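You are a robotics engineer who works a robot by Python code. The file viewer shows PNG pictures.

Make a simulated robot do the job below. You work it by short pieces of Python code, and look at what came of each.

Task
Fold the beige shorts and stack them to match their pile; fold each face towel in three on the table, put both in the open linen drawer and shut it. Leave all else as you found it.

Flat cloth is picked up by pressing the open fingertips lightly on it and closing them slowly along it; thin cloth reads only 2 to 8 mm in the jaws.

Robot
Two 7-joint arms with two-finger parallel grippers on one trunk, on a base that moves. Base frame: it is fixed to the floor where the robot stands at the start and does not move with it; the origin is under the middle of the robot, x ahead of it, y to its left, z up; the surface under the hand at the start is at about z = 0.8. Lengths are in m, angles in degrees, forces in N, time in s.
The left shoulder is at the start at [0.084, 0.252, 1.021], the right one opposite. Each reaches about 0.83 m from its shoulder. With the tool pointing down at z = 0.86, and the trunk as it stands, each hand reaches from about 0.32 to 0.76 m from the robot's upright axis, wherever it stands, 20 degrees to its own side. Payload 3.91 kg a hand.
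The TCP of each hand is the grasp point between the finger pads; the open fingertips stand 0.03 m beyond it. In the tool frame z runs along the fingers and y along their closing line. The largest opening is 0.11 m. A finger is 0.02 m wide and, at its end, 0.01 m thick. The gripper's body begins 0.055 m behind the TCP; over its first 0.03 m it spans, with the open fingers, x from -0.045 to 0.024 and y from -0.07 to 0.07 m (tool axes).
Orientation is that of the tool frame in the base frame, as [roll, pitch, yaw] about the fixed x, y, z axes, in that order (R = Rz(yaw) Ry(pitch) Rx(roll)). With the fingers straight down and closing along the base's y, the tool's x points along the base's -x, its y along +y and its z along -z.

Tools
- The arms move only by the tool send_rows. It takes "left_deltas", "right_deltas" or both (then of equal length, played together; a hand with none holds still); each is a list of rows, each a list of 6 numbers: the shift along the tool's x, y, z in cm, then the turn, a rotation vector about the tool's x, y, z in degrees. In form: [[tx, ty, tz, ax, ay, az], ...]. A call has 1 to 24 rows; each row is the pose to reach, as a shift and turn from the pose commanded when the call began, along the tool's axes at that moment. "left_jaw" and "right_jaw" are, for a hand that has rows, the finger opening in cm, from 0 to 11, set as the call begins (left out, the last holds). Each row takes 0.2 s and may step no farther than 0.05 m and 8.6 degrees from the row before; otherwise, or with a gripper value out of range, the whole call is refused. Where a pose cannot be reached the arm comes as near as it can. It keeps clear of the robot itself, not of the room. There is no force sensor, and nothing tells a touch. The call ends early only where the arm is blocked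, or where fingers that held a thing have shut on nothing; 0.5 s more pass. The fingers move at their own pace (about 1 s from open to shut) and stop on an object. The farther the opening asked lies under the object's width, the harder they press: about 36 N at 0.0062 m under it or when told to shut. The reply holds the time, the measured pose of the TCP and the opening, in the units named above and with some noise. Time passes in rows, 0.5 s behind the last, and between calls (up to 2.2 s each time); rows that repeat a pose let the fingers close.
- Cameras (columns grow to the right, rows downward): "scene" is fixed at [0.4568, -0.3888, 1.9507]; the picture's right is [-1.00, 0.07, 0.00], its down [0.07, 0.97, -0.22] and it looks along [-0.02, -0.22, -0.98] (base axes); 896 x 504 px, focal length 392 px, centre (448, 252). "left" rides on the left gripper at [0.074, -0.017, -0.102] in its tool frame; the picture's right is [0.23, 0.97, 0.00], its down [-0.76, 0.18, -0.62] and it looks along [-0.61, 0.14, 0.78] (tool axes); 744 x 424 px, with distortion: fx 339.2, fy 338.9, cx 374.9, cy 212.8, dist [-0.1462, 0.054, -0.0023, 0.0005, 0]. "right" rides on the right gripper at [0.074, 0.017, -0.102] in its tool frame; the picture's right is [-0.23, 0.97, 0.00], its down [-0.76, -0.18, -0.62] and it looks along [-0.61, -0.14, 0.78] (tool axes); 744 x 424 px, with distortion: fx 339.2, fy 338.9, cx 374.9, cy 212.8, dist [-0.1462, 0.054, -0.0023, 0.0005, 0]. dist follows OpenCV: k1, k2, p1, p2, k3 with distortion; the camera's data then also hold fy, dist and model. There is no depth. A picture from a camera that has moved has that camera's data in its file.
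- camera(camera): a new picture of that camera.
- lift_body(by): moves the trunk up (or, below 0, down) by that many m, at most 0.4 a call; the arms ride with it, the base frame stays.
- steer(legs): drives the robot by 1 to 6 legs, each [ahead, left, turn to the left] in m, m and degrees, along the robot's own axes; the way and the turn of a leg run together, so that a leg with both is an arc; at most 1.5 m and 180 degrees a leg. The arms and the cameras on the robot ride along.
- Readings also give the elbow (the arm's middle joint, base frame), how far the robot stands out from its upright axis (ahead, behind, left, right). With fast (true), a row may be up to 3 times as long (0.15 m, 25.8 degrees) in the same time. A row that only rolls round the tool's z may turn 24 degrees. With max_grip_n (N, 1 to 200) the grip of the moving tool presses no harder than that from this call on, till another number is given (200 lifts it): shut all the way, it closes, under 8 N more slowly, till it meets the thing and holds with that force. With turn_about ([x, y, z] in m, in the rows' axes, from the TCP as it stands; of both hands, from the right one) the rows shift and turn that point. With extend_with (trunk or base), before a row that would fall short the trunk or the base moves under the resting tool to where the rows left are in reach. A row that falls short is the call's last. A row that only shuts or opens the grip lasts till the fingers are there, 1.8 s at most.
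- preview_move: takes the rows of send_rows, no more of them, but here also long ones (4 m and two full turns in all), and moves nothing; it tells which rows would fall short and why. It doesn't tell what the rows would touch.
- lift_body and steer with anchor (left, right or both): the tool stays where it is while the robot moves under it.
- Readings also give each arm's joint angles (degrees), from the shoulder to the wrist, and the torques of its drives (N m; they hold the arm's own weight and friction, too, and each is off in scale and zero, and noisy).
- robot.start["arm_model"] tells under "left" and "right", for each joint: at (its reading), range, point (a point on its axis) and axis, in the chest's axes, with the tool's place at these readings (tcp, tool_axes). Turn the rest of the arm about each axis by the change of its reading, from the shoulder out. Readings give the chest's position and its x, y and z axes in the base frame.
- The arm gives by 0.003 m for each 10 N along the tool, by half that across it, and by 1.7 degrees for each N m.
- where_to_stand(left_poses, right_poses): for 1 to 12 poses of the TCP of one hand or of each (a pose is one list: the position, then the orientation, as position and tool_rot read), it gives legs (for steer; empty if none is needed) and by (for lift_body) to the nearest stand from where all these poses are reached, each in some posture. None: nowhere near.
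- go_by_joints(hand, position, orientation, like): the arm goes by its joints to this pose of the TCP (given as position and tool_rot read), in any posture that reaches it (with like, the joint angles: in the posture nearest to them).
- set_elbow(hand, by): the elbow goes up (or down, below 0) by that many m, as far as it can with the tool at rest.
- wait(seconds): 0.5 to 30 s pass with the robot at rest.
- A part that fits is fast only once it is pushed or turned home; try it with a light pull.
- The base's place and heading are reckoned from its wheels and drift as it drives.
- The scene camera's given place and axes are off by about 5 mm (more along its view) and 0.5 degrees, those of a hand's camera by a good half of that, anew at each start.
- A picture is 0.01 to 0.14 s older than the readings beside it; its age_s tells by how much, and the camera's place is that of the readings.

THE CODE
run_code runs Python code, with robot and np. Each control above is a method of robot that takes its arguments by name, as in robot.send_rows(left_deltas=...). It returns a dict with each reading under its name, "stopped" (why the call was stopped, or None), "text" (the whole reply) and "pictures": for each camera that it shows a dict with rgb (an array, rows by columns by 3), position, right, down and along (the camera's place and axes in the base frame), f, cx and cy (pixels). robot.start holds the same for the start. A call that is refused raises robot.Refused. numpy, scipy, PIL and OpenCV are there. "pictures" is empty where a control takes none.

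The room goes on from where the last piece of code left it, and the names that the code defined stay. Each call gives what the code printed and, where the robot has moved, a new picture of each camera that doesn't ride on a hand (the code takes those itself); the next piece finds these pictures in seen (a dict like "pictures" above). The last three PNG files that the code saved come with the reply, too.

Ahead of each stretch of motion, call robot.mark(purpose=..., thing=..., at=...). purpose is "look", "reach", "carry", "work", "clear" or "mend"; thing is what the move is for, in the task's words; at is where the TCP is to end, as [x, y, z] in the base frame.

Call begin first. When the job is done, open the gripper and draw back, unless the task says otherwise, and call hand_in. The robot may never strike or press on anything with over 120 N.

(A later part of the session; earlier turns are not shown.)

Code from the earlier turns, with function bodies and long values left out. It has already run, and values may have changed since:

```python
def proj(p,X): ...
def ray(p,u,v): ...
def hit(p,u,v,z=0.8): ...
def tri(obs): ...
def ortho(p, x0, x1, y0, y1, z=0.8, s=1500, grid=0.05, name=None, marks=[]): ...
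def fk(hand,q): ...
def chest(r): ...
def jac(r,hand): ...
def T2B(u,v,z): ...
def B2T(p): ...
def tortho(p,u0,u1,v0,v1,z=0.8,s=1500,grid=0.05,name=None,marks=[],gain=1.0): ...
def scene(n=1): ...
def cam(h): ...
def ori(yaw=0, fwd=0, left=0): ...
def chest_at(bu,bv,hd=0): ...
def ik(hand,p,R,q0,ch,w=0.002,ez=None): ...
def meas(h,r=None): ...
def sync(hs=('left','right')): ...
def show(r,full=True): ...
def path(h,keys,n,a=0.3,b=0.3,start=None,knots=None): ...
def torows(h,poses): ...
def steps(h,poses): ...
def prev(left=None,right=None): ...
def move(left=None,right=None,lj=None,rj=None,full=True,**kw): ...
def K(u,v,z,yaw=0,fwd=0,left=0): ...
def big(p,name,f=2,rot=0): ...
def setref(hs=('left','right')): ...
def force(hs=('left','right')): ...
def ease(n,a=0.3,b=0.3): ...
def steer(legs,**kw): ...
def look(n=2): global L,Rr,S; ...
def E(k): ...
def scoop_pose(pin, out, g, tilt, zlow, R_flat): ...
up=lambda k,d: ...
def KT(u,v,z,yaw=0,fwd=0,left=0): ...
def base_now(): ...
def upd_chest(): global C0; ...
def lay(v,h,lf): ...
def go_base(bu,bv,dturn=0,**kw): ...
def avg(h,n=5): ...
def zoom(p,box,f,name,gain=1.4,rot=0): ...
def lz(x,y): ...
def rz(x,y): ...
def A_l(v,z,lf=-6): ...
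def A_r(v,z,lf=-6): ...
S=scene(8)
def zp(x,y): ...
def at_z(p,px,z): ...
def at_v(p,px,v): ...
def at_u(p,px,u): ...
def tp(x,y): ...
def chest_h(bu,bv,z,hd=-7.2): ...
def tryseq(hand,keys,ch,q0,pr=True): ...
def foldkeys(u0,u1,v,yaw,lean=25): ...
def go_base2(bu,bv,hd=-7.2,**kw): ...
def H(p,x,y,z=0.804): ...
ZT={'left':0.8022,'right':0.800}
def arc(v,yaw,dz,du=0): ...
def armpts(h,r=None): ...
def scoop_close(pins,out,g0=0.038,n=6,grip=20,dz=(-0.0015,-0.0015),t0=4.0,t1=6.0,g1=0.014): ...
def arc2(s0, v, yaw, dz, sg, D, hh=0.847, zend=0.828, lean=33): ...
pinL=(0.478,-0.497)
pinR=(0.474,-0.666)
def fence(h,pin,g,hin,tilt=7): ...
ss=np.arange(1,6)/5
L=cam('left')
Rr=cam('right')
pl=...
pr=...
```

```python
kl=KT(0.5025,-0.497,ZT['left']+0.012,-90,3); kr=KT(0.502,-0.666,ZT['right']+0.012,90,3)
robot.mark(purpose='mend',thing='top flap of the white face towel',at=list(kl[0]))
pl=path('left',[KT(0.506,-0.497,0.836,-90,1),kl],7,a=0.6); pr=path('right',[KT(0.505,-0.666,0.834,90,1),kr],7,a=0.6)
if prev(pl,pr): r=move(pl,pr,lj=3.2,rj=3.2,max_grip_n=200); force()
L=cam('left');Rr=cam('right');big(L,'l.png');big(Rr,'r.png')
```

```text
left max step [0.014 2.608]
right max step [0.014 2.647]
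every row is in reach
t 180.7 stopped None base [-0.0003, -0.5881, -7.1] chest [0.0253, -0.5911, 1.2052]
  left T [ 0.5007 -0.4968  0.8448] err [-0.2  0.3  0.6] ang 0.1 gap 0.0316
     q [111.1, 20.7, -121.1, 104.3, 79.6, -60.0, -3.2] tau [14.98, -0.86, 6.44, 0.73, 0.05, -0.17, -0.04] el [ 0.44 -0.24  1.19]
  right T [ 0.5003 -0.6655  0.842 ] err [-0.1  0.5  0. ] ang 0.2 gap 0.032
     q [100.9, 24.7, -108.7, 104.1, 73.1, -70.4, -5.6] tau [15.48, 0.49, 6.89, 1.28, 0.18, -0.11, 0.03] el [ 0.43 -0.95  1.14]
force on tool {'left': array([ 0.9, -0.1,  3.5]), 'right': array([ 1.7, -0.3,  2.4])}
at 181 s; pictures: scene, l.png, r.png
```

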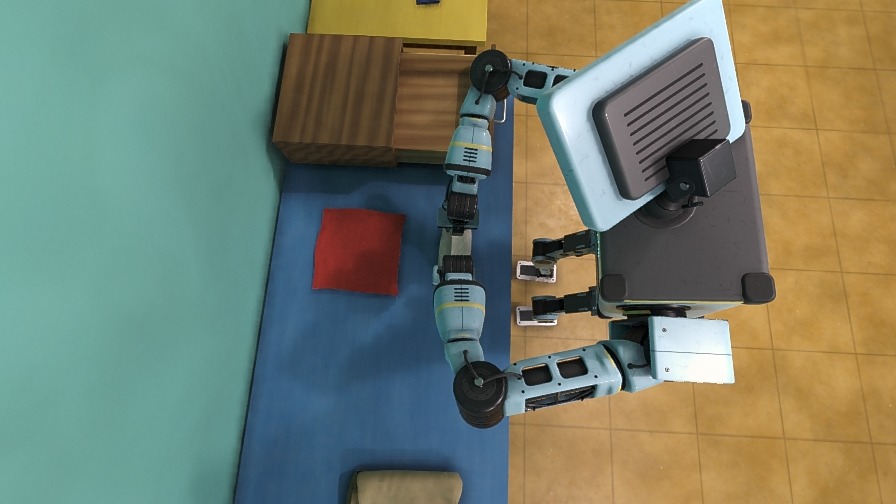

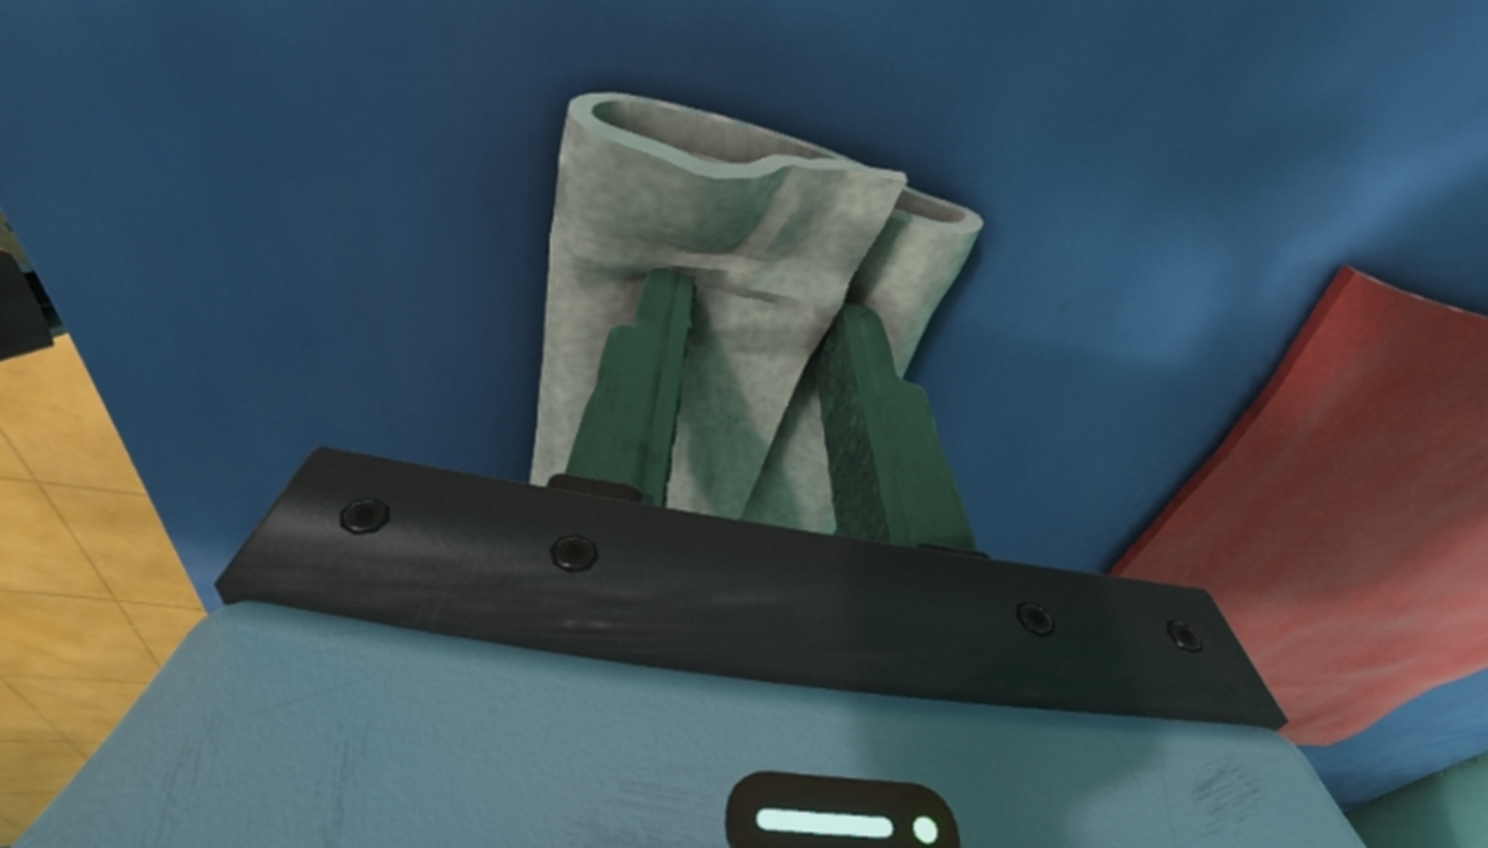

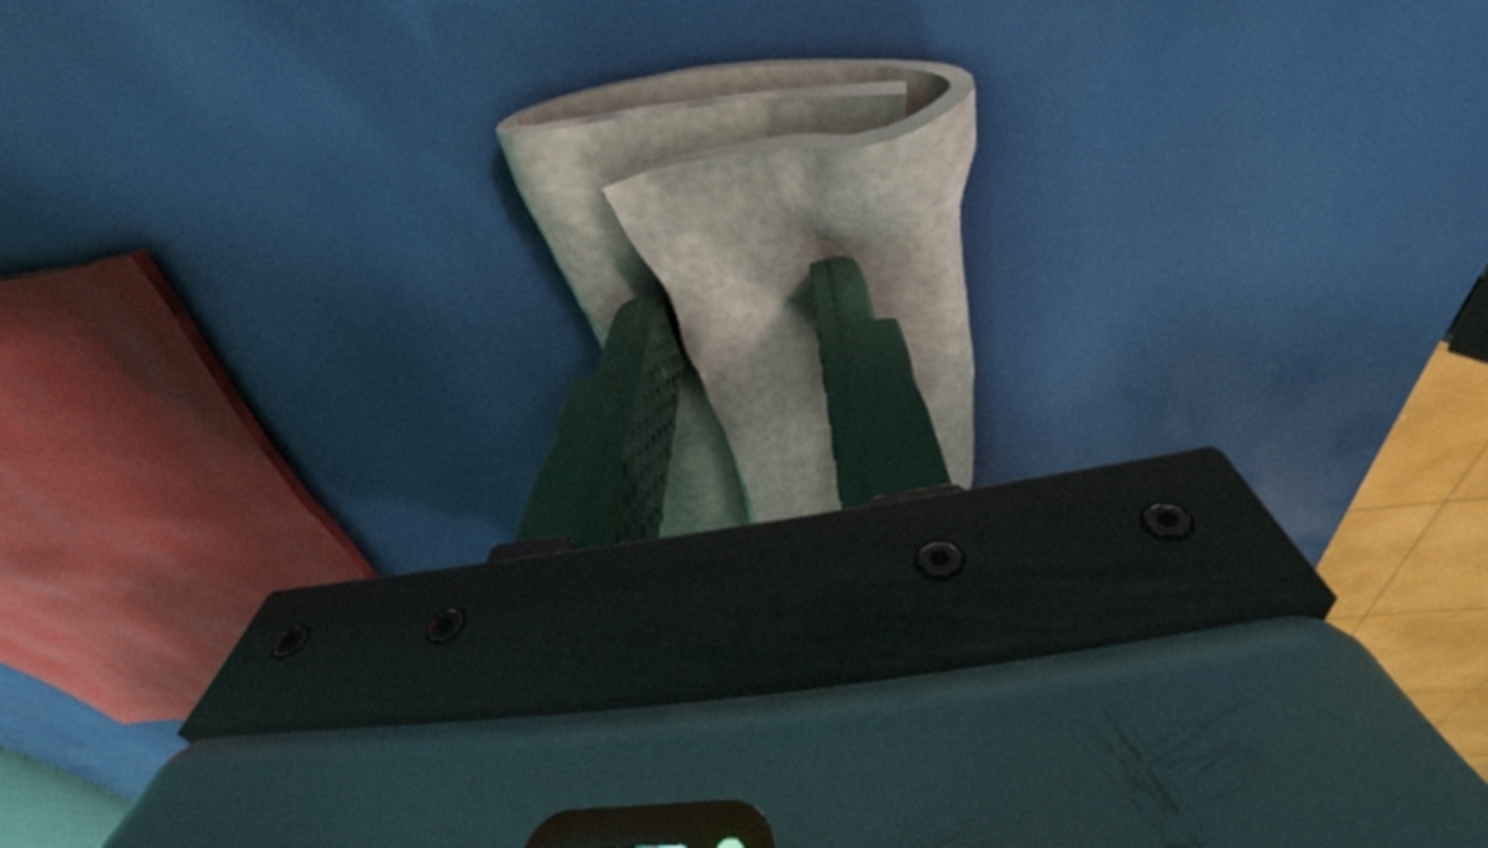

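```python
ss=[0.4,0.8,1]
pl=[KT(0.5025-0.008*s,-0.497,ZT['left']+0.012,-90,3) for s in ss]; pr=[KT(0.502-0.008*s,-0.666,ZT['right']+0.0118,90,3) for s in ss]
r=move(pl,pr,lj=1.6,rj=1.6,max_grip_n=20); force()
L=cam('left');Rr=cam('right');big(L,'l.png');big(Rr,'r.png')
```

```text
t 181.7 stopped None base [-0.0003, -0.5881, -7.1] chest [0.0254, -0.591, 1.2051]
  left T [ 0.4927 -0.4967  0.8443] err [-0.2  0.4  0.1] ang 0.2 gap 0.0136
     q [111.0, 21.0, -121.1, 105.9, 78.8, -60.2, -1.8] tau [15.56, -0.71, 7.06, 1.12, -0.07, -0.33, 0.05] el [ 0.44 -0.23  1.19]
  right T [ 0.4919 -0.6655  0.8423] err [-0.5  0.6  0.5] ang 0.2 gap 0.0139
     q [100.8, 25.1, -108.9, 106.0, 72.0, -70.7, -3.9] tau [15.75, 1.33, 6.95, 1.57, 0.12, -0.18, 0.12] el [ 0.43 -0.95  1.14]
force on tool {'left': array([ 1.1, -0.6,  1.3]), 'right': array([1.7, 0.5, 1.5])}
at 182 s; pictures: scene, l.png, r.png
```

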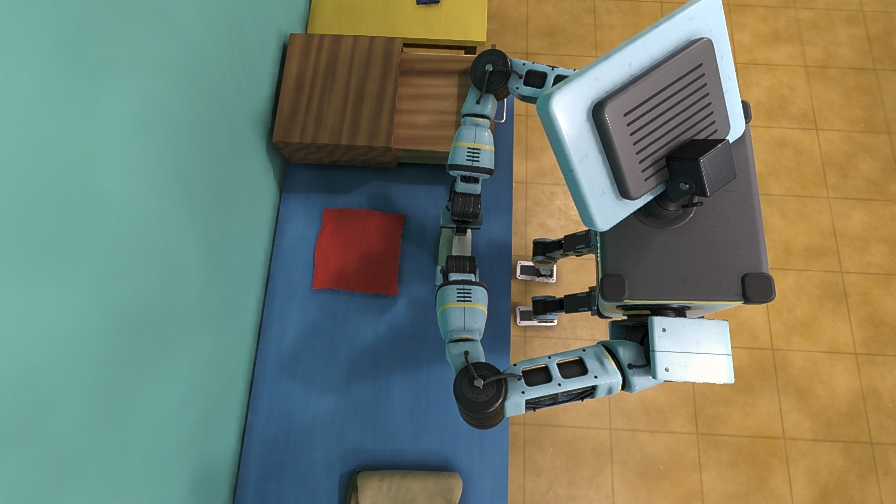

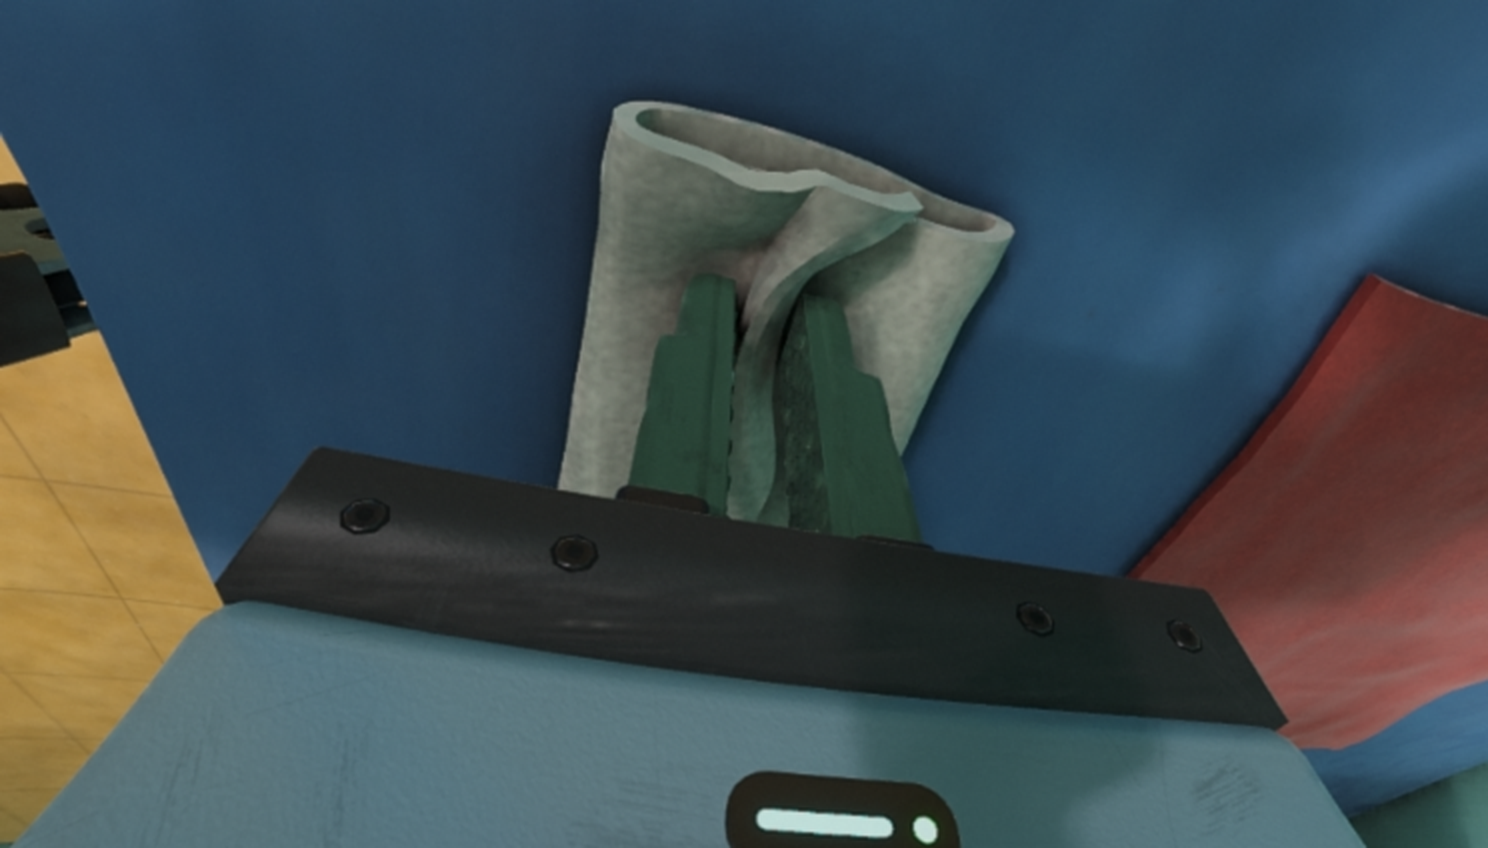

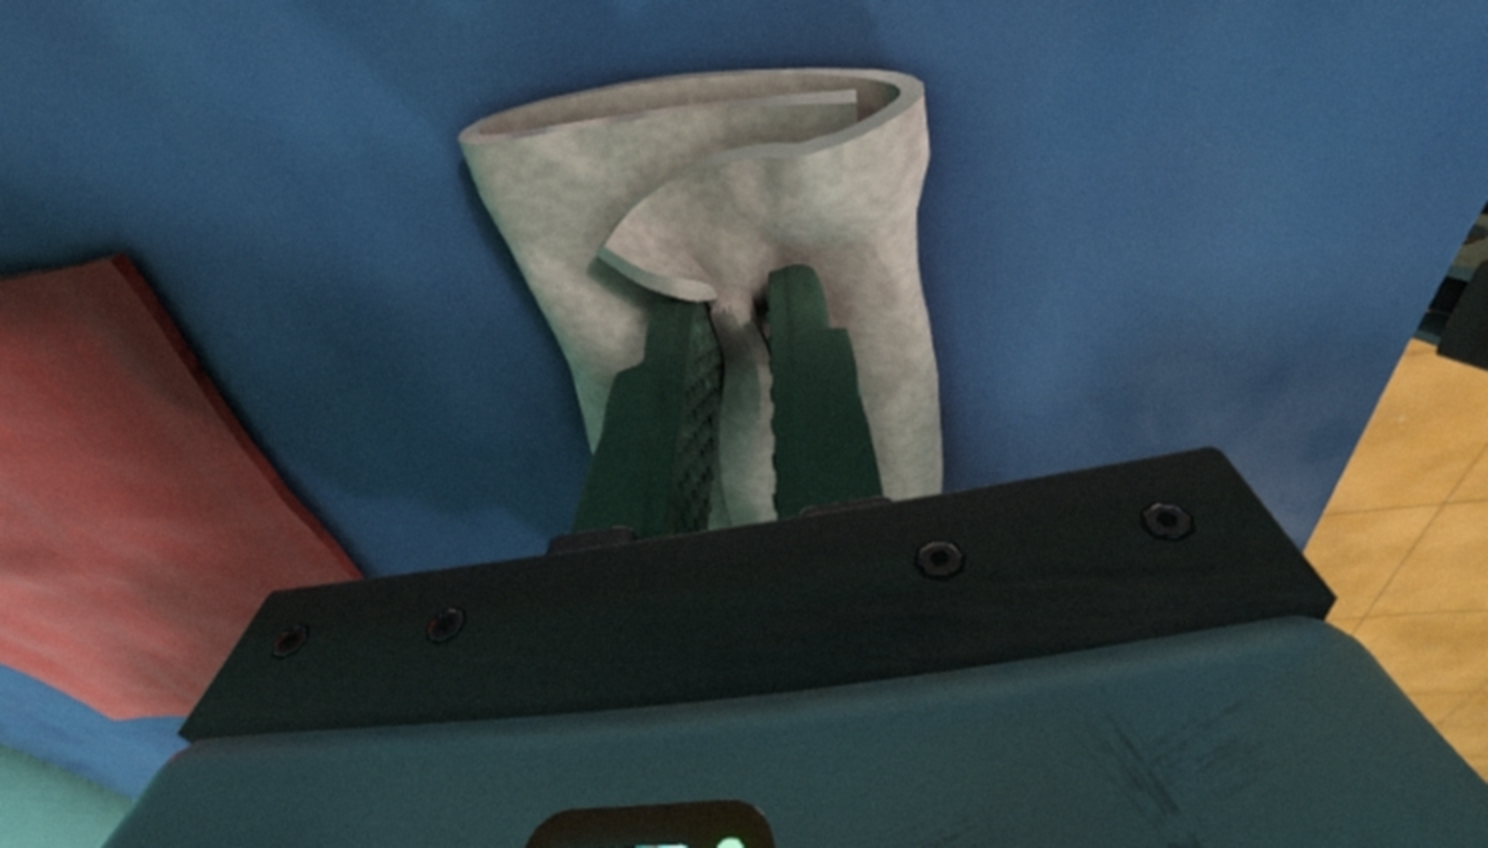

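```python
kl=KT(0.4925,-0.497,ZT['left']+0.0125,-90,3); kr=KT(0.492,-0.666,ZT['right']+0.0125,90,3)
r=move([kl,kl],[kr,kr],lj=0,rj=0,max_grip_n=14,full=False)
print(r['left_finger_gap'],r['right_finger_gap'])
pl=path('left',[KT(0.497,-0.497,ZT['left']+0.026,-90,0),KT(0.510,-0.497,ZT['left']+0.030,-90,-2),KT(0.519,-0.497,ZT['left']+0.021,-90,0)],7)
pr=path('right',[KT(0.4965,-0.666,ZT['right']+0.026,90,0),KT(0.509,-0.666,ZT['right']+0.030,90,-2),KT(0.517,-0.666,ZT['right']+0.021,90,0)],7)
r=move(pl,pr)
look(3)
tortho(S,0.3,0.7,-0.80,-0.40,z=0.81,s=2000,grid=0.05,name='os.png')
```

```text
t 182.4 stopped None base [-0.0003, -0.5881, -7.1] chest [0.0255, -0.591, 1.2051]
  left T [ 0.4906 -0.497   0.8448] err [-0.4  0.   0.1] ang 0.2 gap 0.0041
  right T [ 0.4901 -0.6656  0.8428] err [-0.3  0.4  0.3] ang 0.1 gap 0.0048
0.0041 0.0048
t 184.3 stopped None base [-0.0003, -0.5881, -7.1] chest [0.0253, -0.591, 1.2056]
  left T [ 0.5187 -0.4969  0.8531] err [-0.3  0.1 -0.1] ang 0.2 gap 0.0048
     q [110.6, 20.5, -118.7, 99.0, 86.0, -62.0, -10.7] tau [16.47, -1.7, 7.02, 0.44, -0.05, -0.2, -0.05] el [ 0.44 -0.24  1.19]
  right T [ 0.5175 -0.6658  0.8507] err [ 0.5  0.1 -0.3] ang 0.3 gap 0.0051
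     q [101.6, 24.0, -107.3, 99.1, 79.1, -71.0, -11.5] tau [16.7, 0.57, 7.39, 1.25, 0.02, -0.14, 0.11] el [ 0.43 -0.94  1.15]
at 184 s; pictures: scene, l.png, r.png, os.png
```

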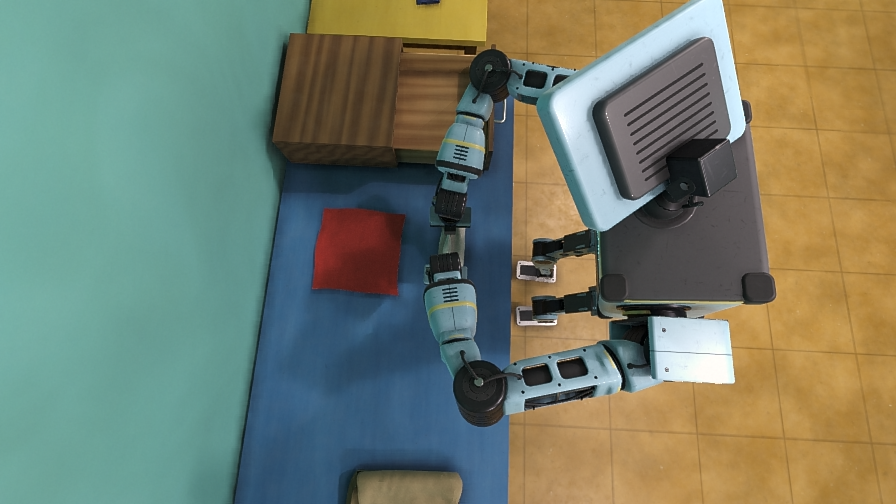

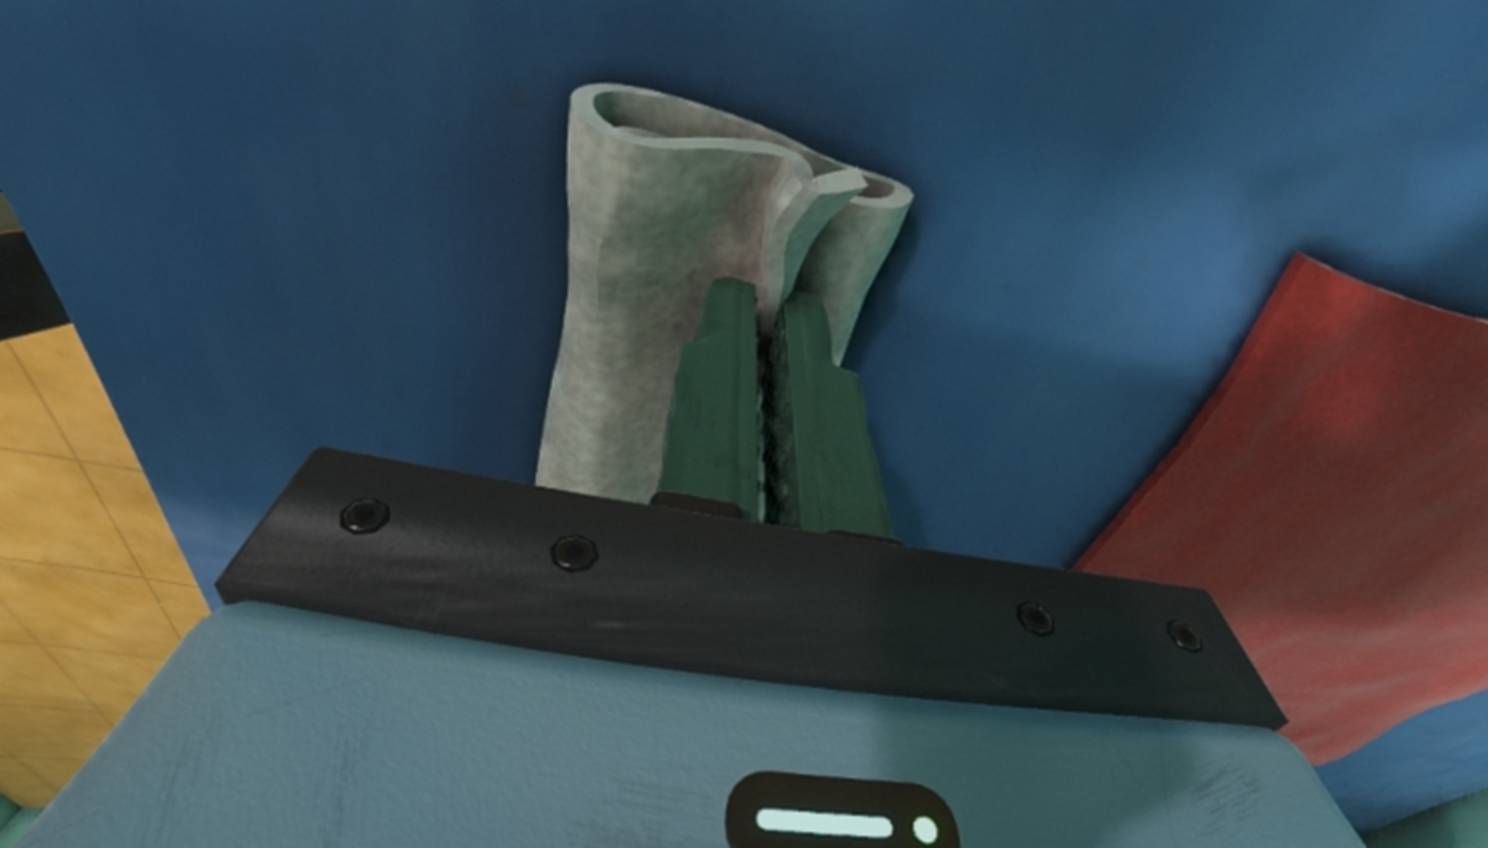

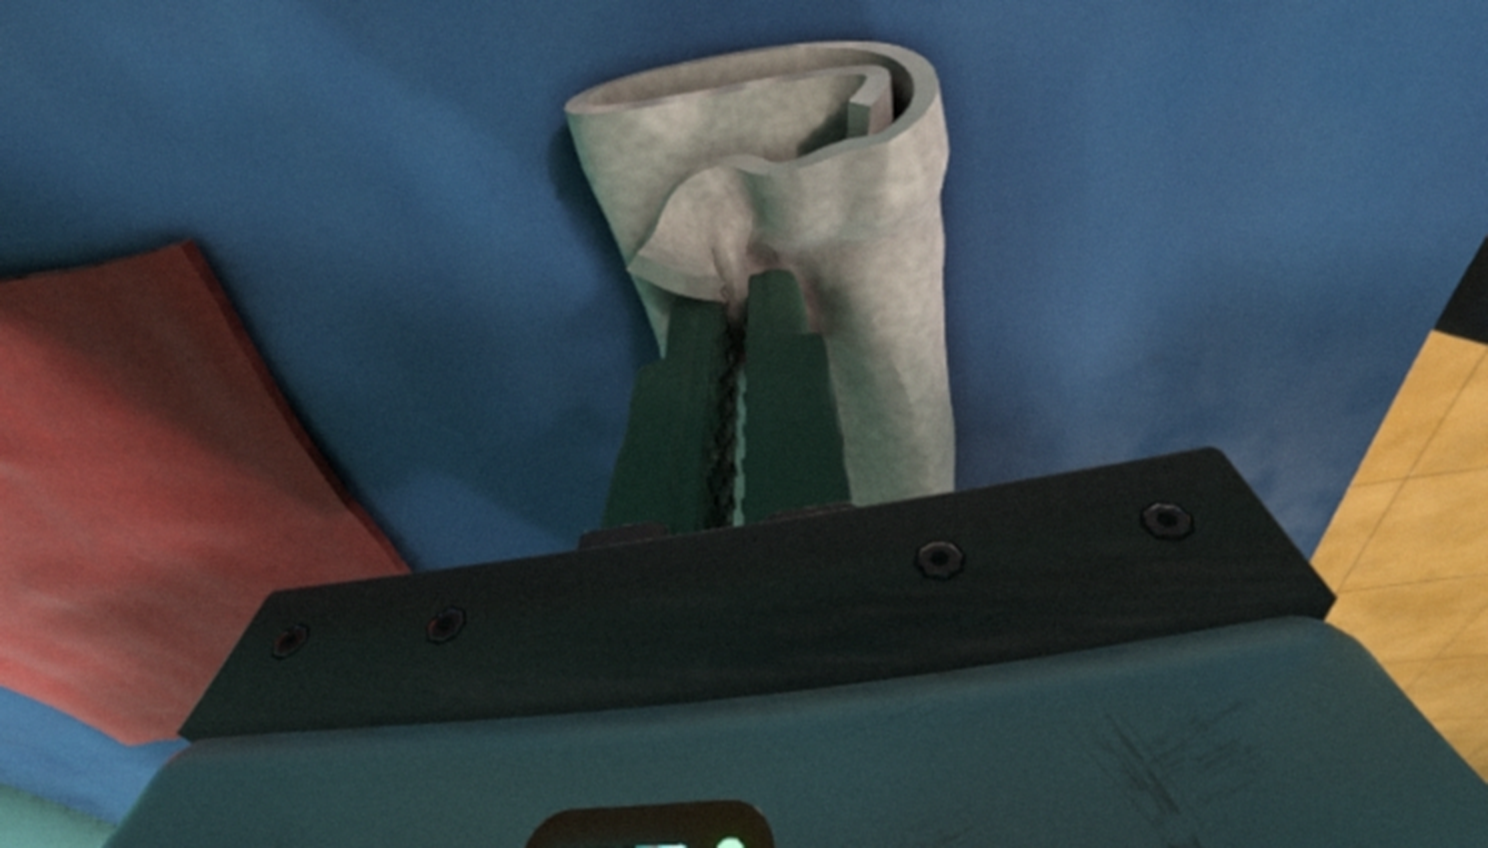

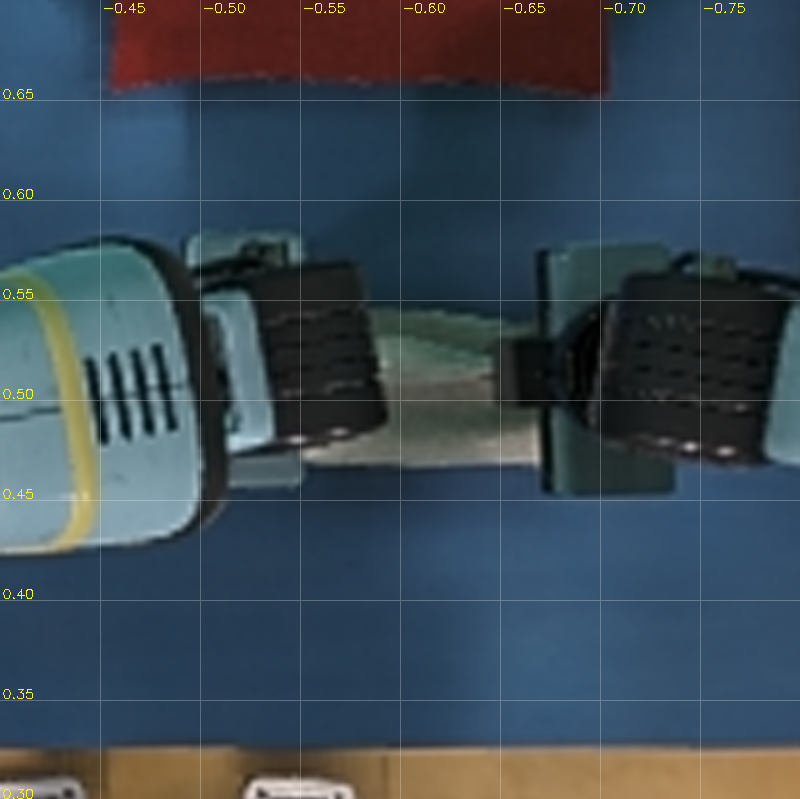

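```python
kl=KT(0.515,-0.497,ZT['left']+0.0135,-90,7); kr=KT(0.5115,-0.666,ZT['right']+0.0135,90,7)
r=move(path('left',[kl],3),path('right',[kr],3),full=False); force()
def release_rows(h,u,v,z,yaw,sg,g=0.038,n=6,tilt=7,g0=0.005):
    # trailing finger stays while the leading one moves away
    out=[]
    for s in np.minimum(1,np.arange(1,n+1)/(n-1)):
        d=(g-g0)/2*s; out.append(KT(u+sg*d*np.cos(np.radians(tilt)),v,z+d*np.sin(np.radians(tilt)),yaw,sg*tilt))
    return out
robot.mark(purpose='clear',thing='top flap of the white face towel',at=list(KT(0.532,-0.497,0.818,-90,7)[0]))
r=move(release_rows('left',0.515,-0.497,ZT['left']+0.0135,-90,1,n=4),release_rows('right',0.5115,-0.666,ZT['right']+0.0135,90,1,n=4),lj=3.8,rj=3.8,max_grip_n=25)
look(3)
```

```text
t 185.3 stopped None base [-0.0003, -0.5881, -7.1] chest [0.0254, -0.5907, 1.2059]
  left T [ 0.5114 -0.4968  0.8456] err [0.1 0.2 0.1] ang 0.4 gap 0.0044
  right T [ 0.5077 -0.6655  0.8432] err [-0.1  0.5 -0.1] ang 0.2 gap 0.0051
force on tool {'left': array([ 0.6, -0.7,  0.6]), 'right': array([0.6, 0.1, 1.7])}
t 186.3 stopped None base [-0.0003, -0.5881, -7.1] chest [0.0254, -0.5908, 1.2059]
  left T [ 0.5278 -0.4967  0.8474] err [ 0.1  0.3 -0.1] ang 0.2 gap 0.0377
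     q [111.4, 20.1, -121.2, 101.6, 76.8, -59.0, -3.4] tau [16.58, -0.25, 7.14, 0.73, -0.22, -0.12, -0.04] el [ 0.44 -0.24  1.19]
  right T [ 0.5239 -0.6657  0.8455] err [-0.3  0.4  0.2] ang 0.4 gap 0.0381
     q [101.4, 24.4, -108.7, 102.0, 70.3, -69.2, -6.1] tau [17.02, 1.17, 7.46, 1.34, -0.2, -0.09, 0.11] el [ 0.43 -0.95  1.14]
at 186 s; pictures: scene, l.png, r.png
```

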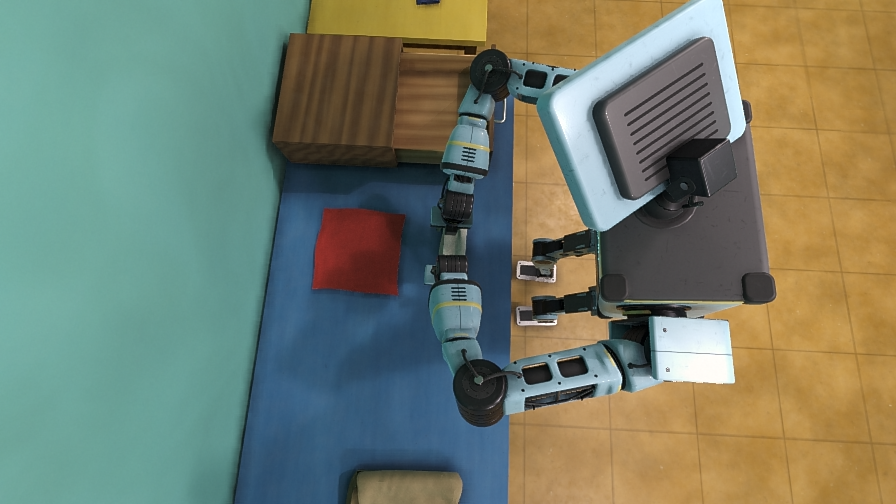

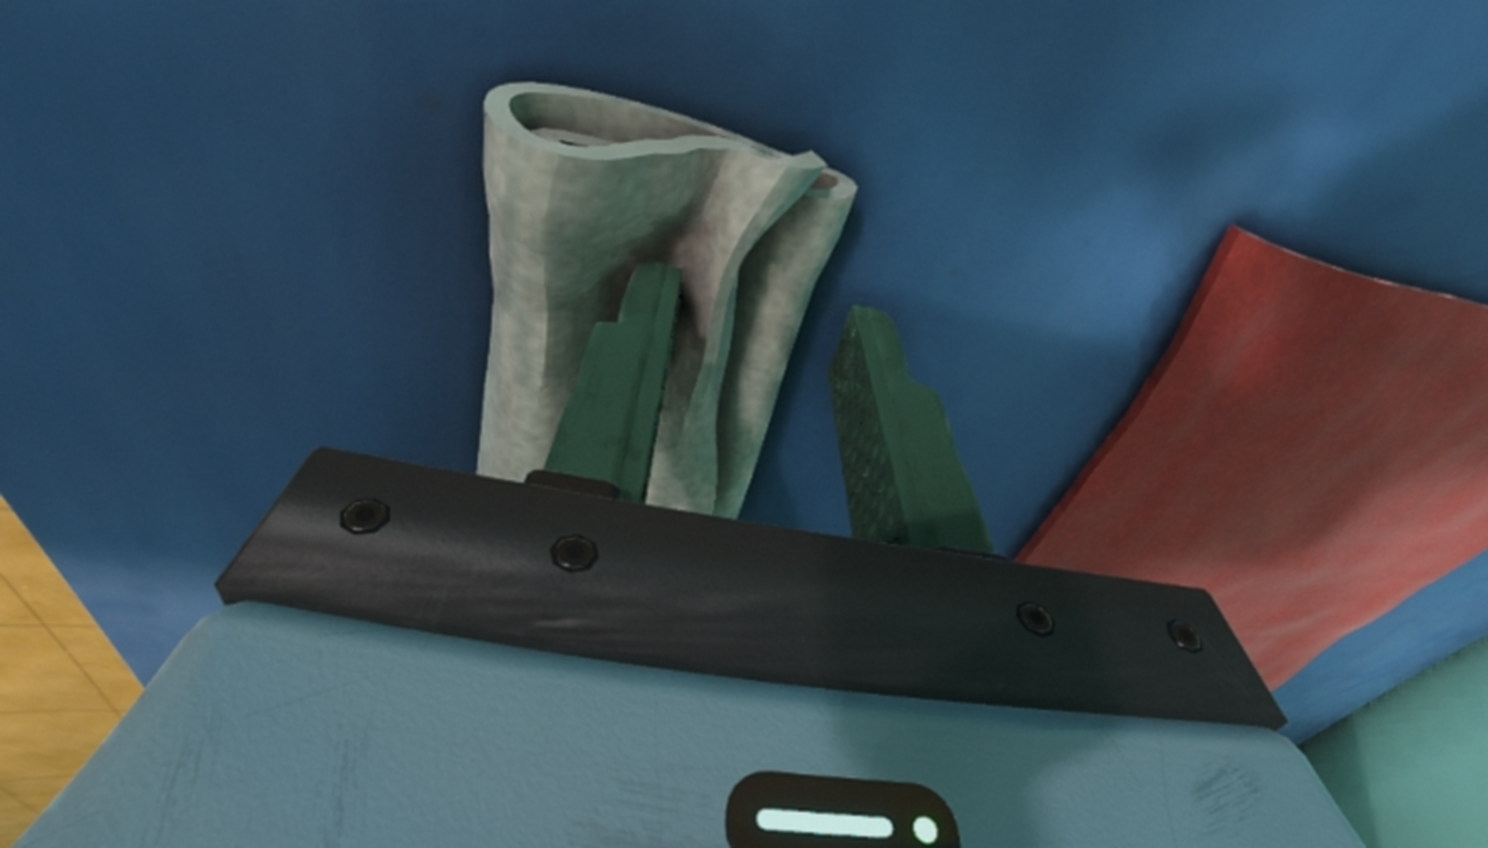

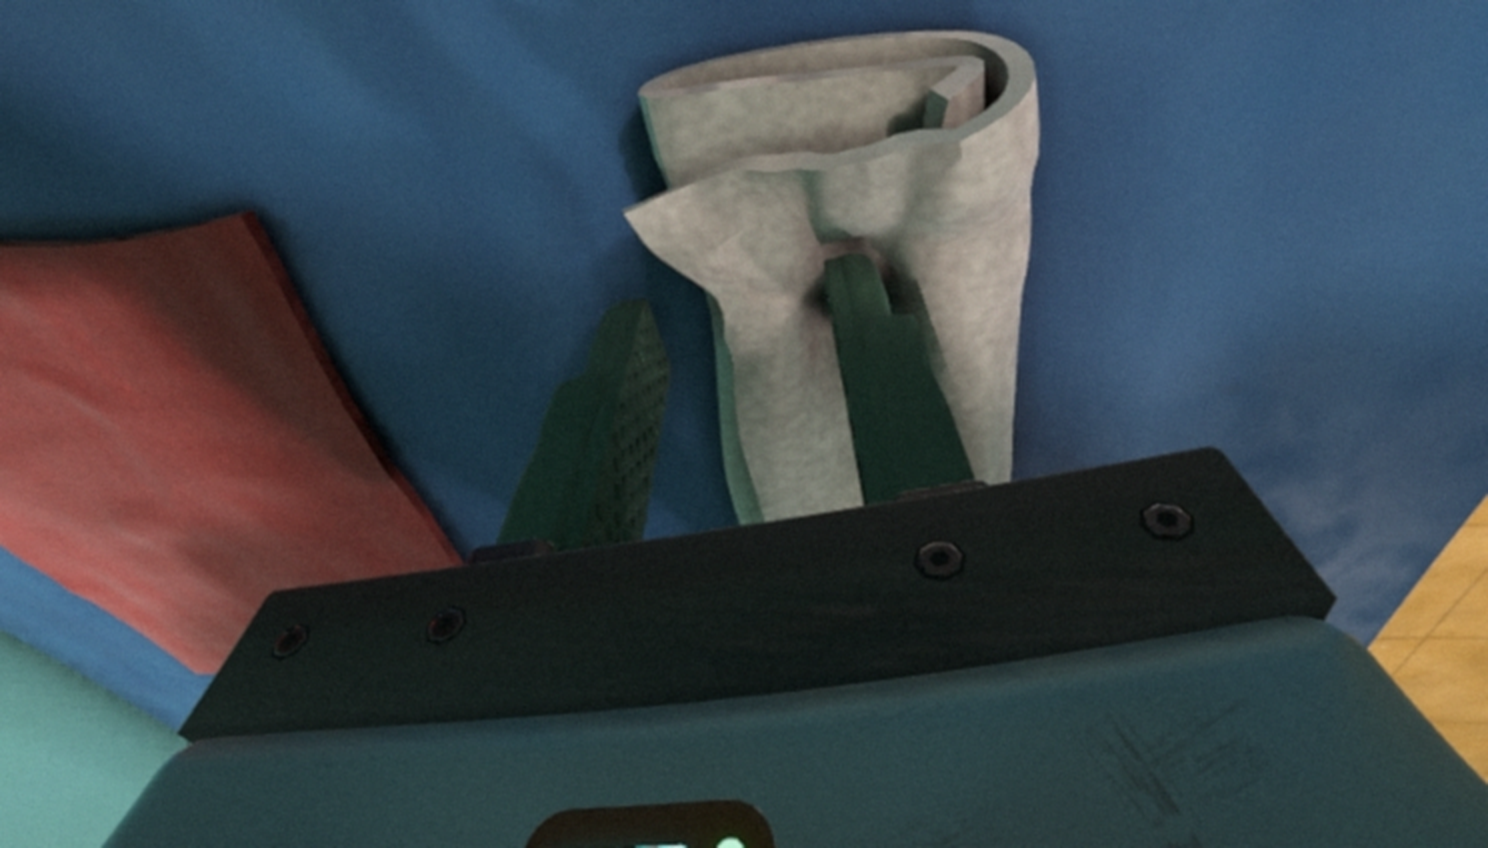

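```python
pl=path('left',[KT(0.533,-0.497,0.830,-90,6),KT(0.540,-0.495,0.862,-90,4)],7,a=0.7); pr=path('right',[KT(0.5295,-0.666,0.828,90,6),KT(0.537,-0.666,0.860,90,4)],7,a=0.7)
r=move(pl,pr)
look(3)
tortho(S,0.3,0.7,-0.80,-0.40,z=0.81,s=2000,grid=0.05,name='os.png')
```

```text
t 188.2 stopped None base [-0.0003, -0.5881, -7.1] chest [0.0259, -0.591, 1.2045]
  left T [ 0.5371 -0.495   0.8919] err [-0.8  0.1 -0. ] ang 0.4 gap 0.0374
     q [116.2, 21.6, -118.4, 101.4, 86.2, -62.4, -9.7] tau [17.06, -1.06, 7.78, 0.23, -0.05, -0.23, 0.02] el [ 0.44 -0.23  1.22]
  right T [ 0.5343 -0.6659  0.8902] err [-0.6  0.2  0.3] ang 0.4 gap 0.0381
     q [106.2, 25.0, -106.0, 101.8, 78.7, -72.6, -10.1] tau [16.79, 0.67, 7.81, 0.9, -0.08, -0.12, 0.15] el [ 0.43 -0.95  1.17]
at 188 s; pictures: scene, l.png, r.png, os.png
```

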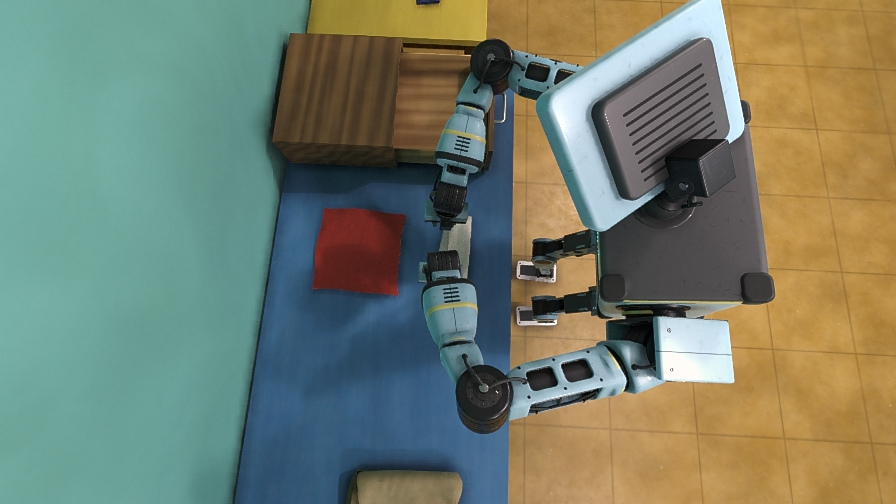

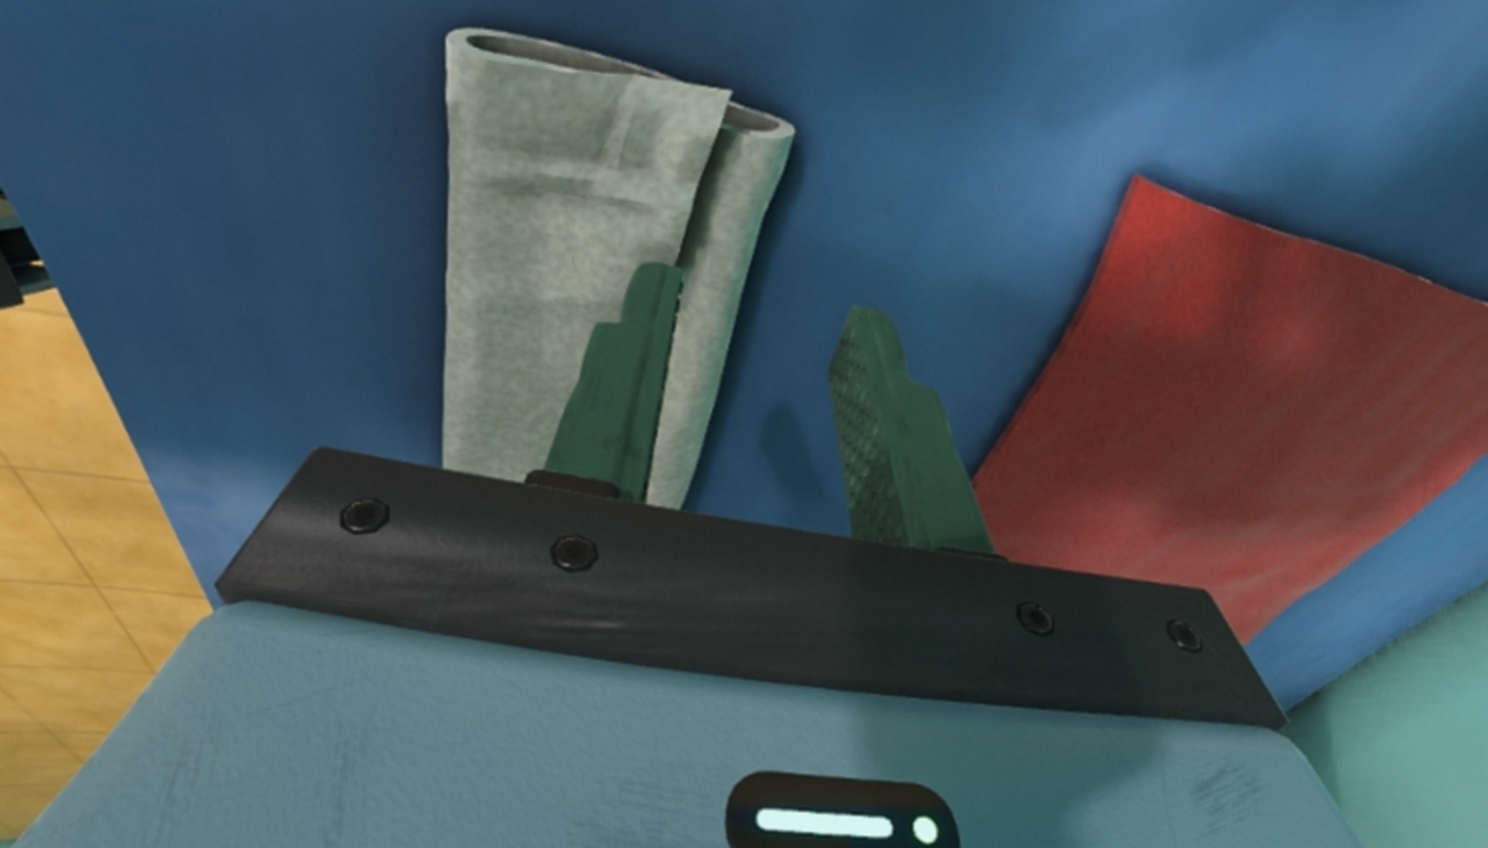

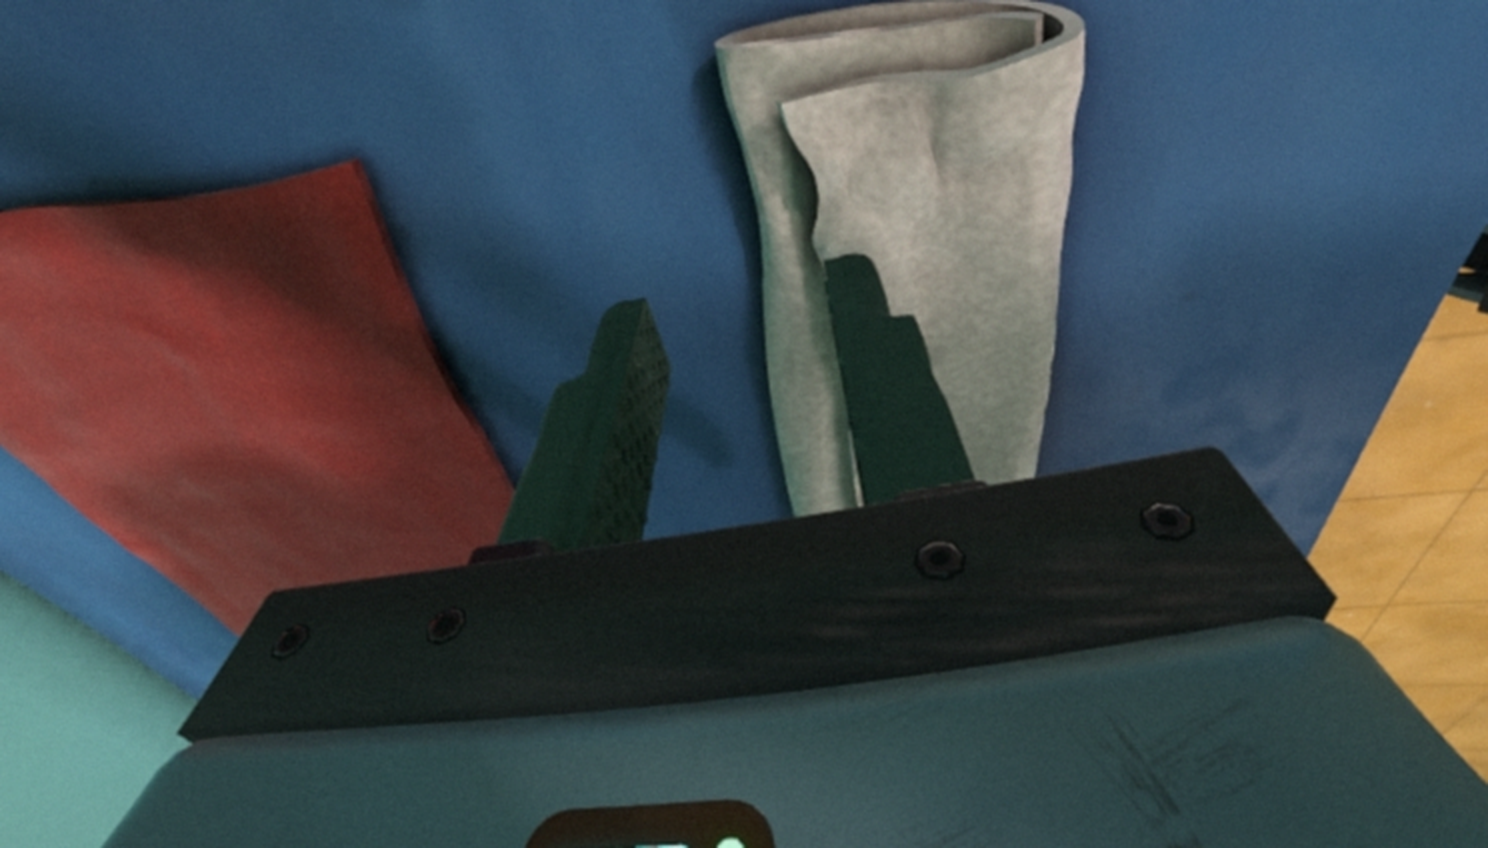

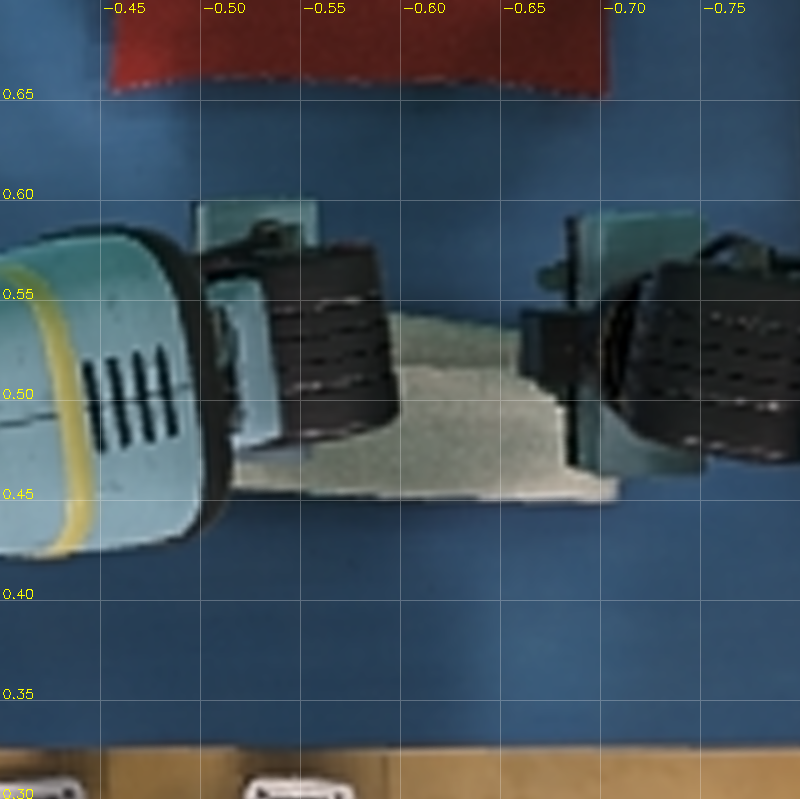

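```python
robot.mark(purpose='reach',thing='near hem of the red face towel',at=list(KT(0.678,-0.495,0.805,-90,4)[0]))
r=go_base(0.215,-0.583,0)
look(3)
tortho(S,0.35,0.95,-0.80,-0.40,z=0.806,s=1700,grid=0.05,name='os.png')
```

```text
leg [0.142 0.    0.   ]
t 190.1 stopped None base [0.1422, -0.6036, -6.8] chest [0.1664, -0.6078, 1.2045]
  left T [ 0.6791 -0.4943  0.8917] err [0. 0. 0.] ang 0.0 gap 0.0374
     q [116.1, 21.2, -118.4, 100.9, 86.6, -62.8, -10.0] tau [16.87, -0.73, 7.75, -0.53, -0.09, -0.11, 0.07] el [ 0.58 -0.23  1.22]
  right T [ 0.6764 -0.6652  0.89  ] err [0. 0. 0.] ang 0.0 gap 0.0381
     q [106.1, 24.9, -105.9, 101.4, 79.0, -72.7, -10.5] tau [17.14, 1.29, 7.95, 0.7, -0.05, -0.05, 0.14] el [ 0.57 -0.95  1.17]
at 190 s; pictures: scene, l.png, r.png, os.png
```

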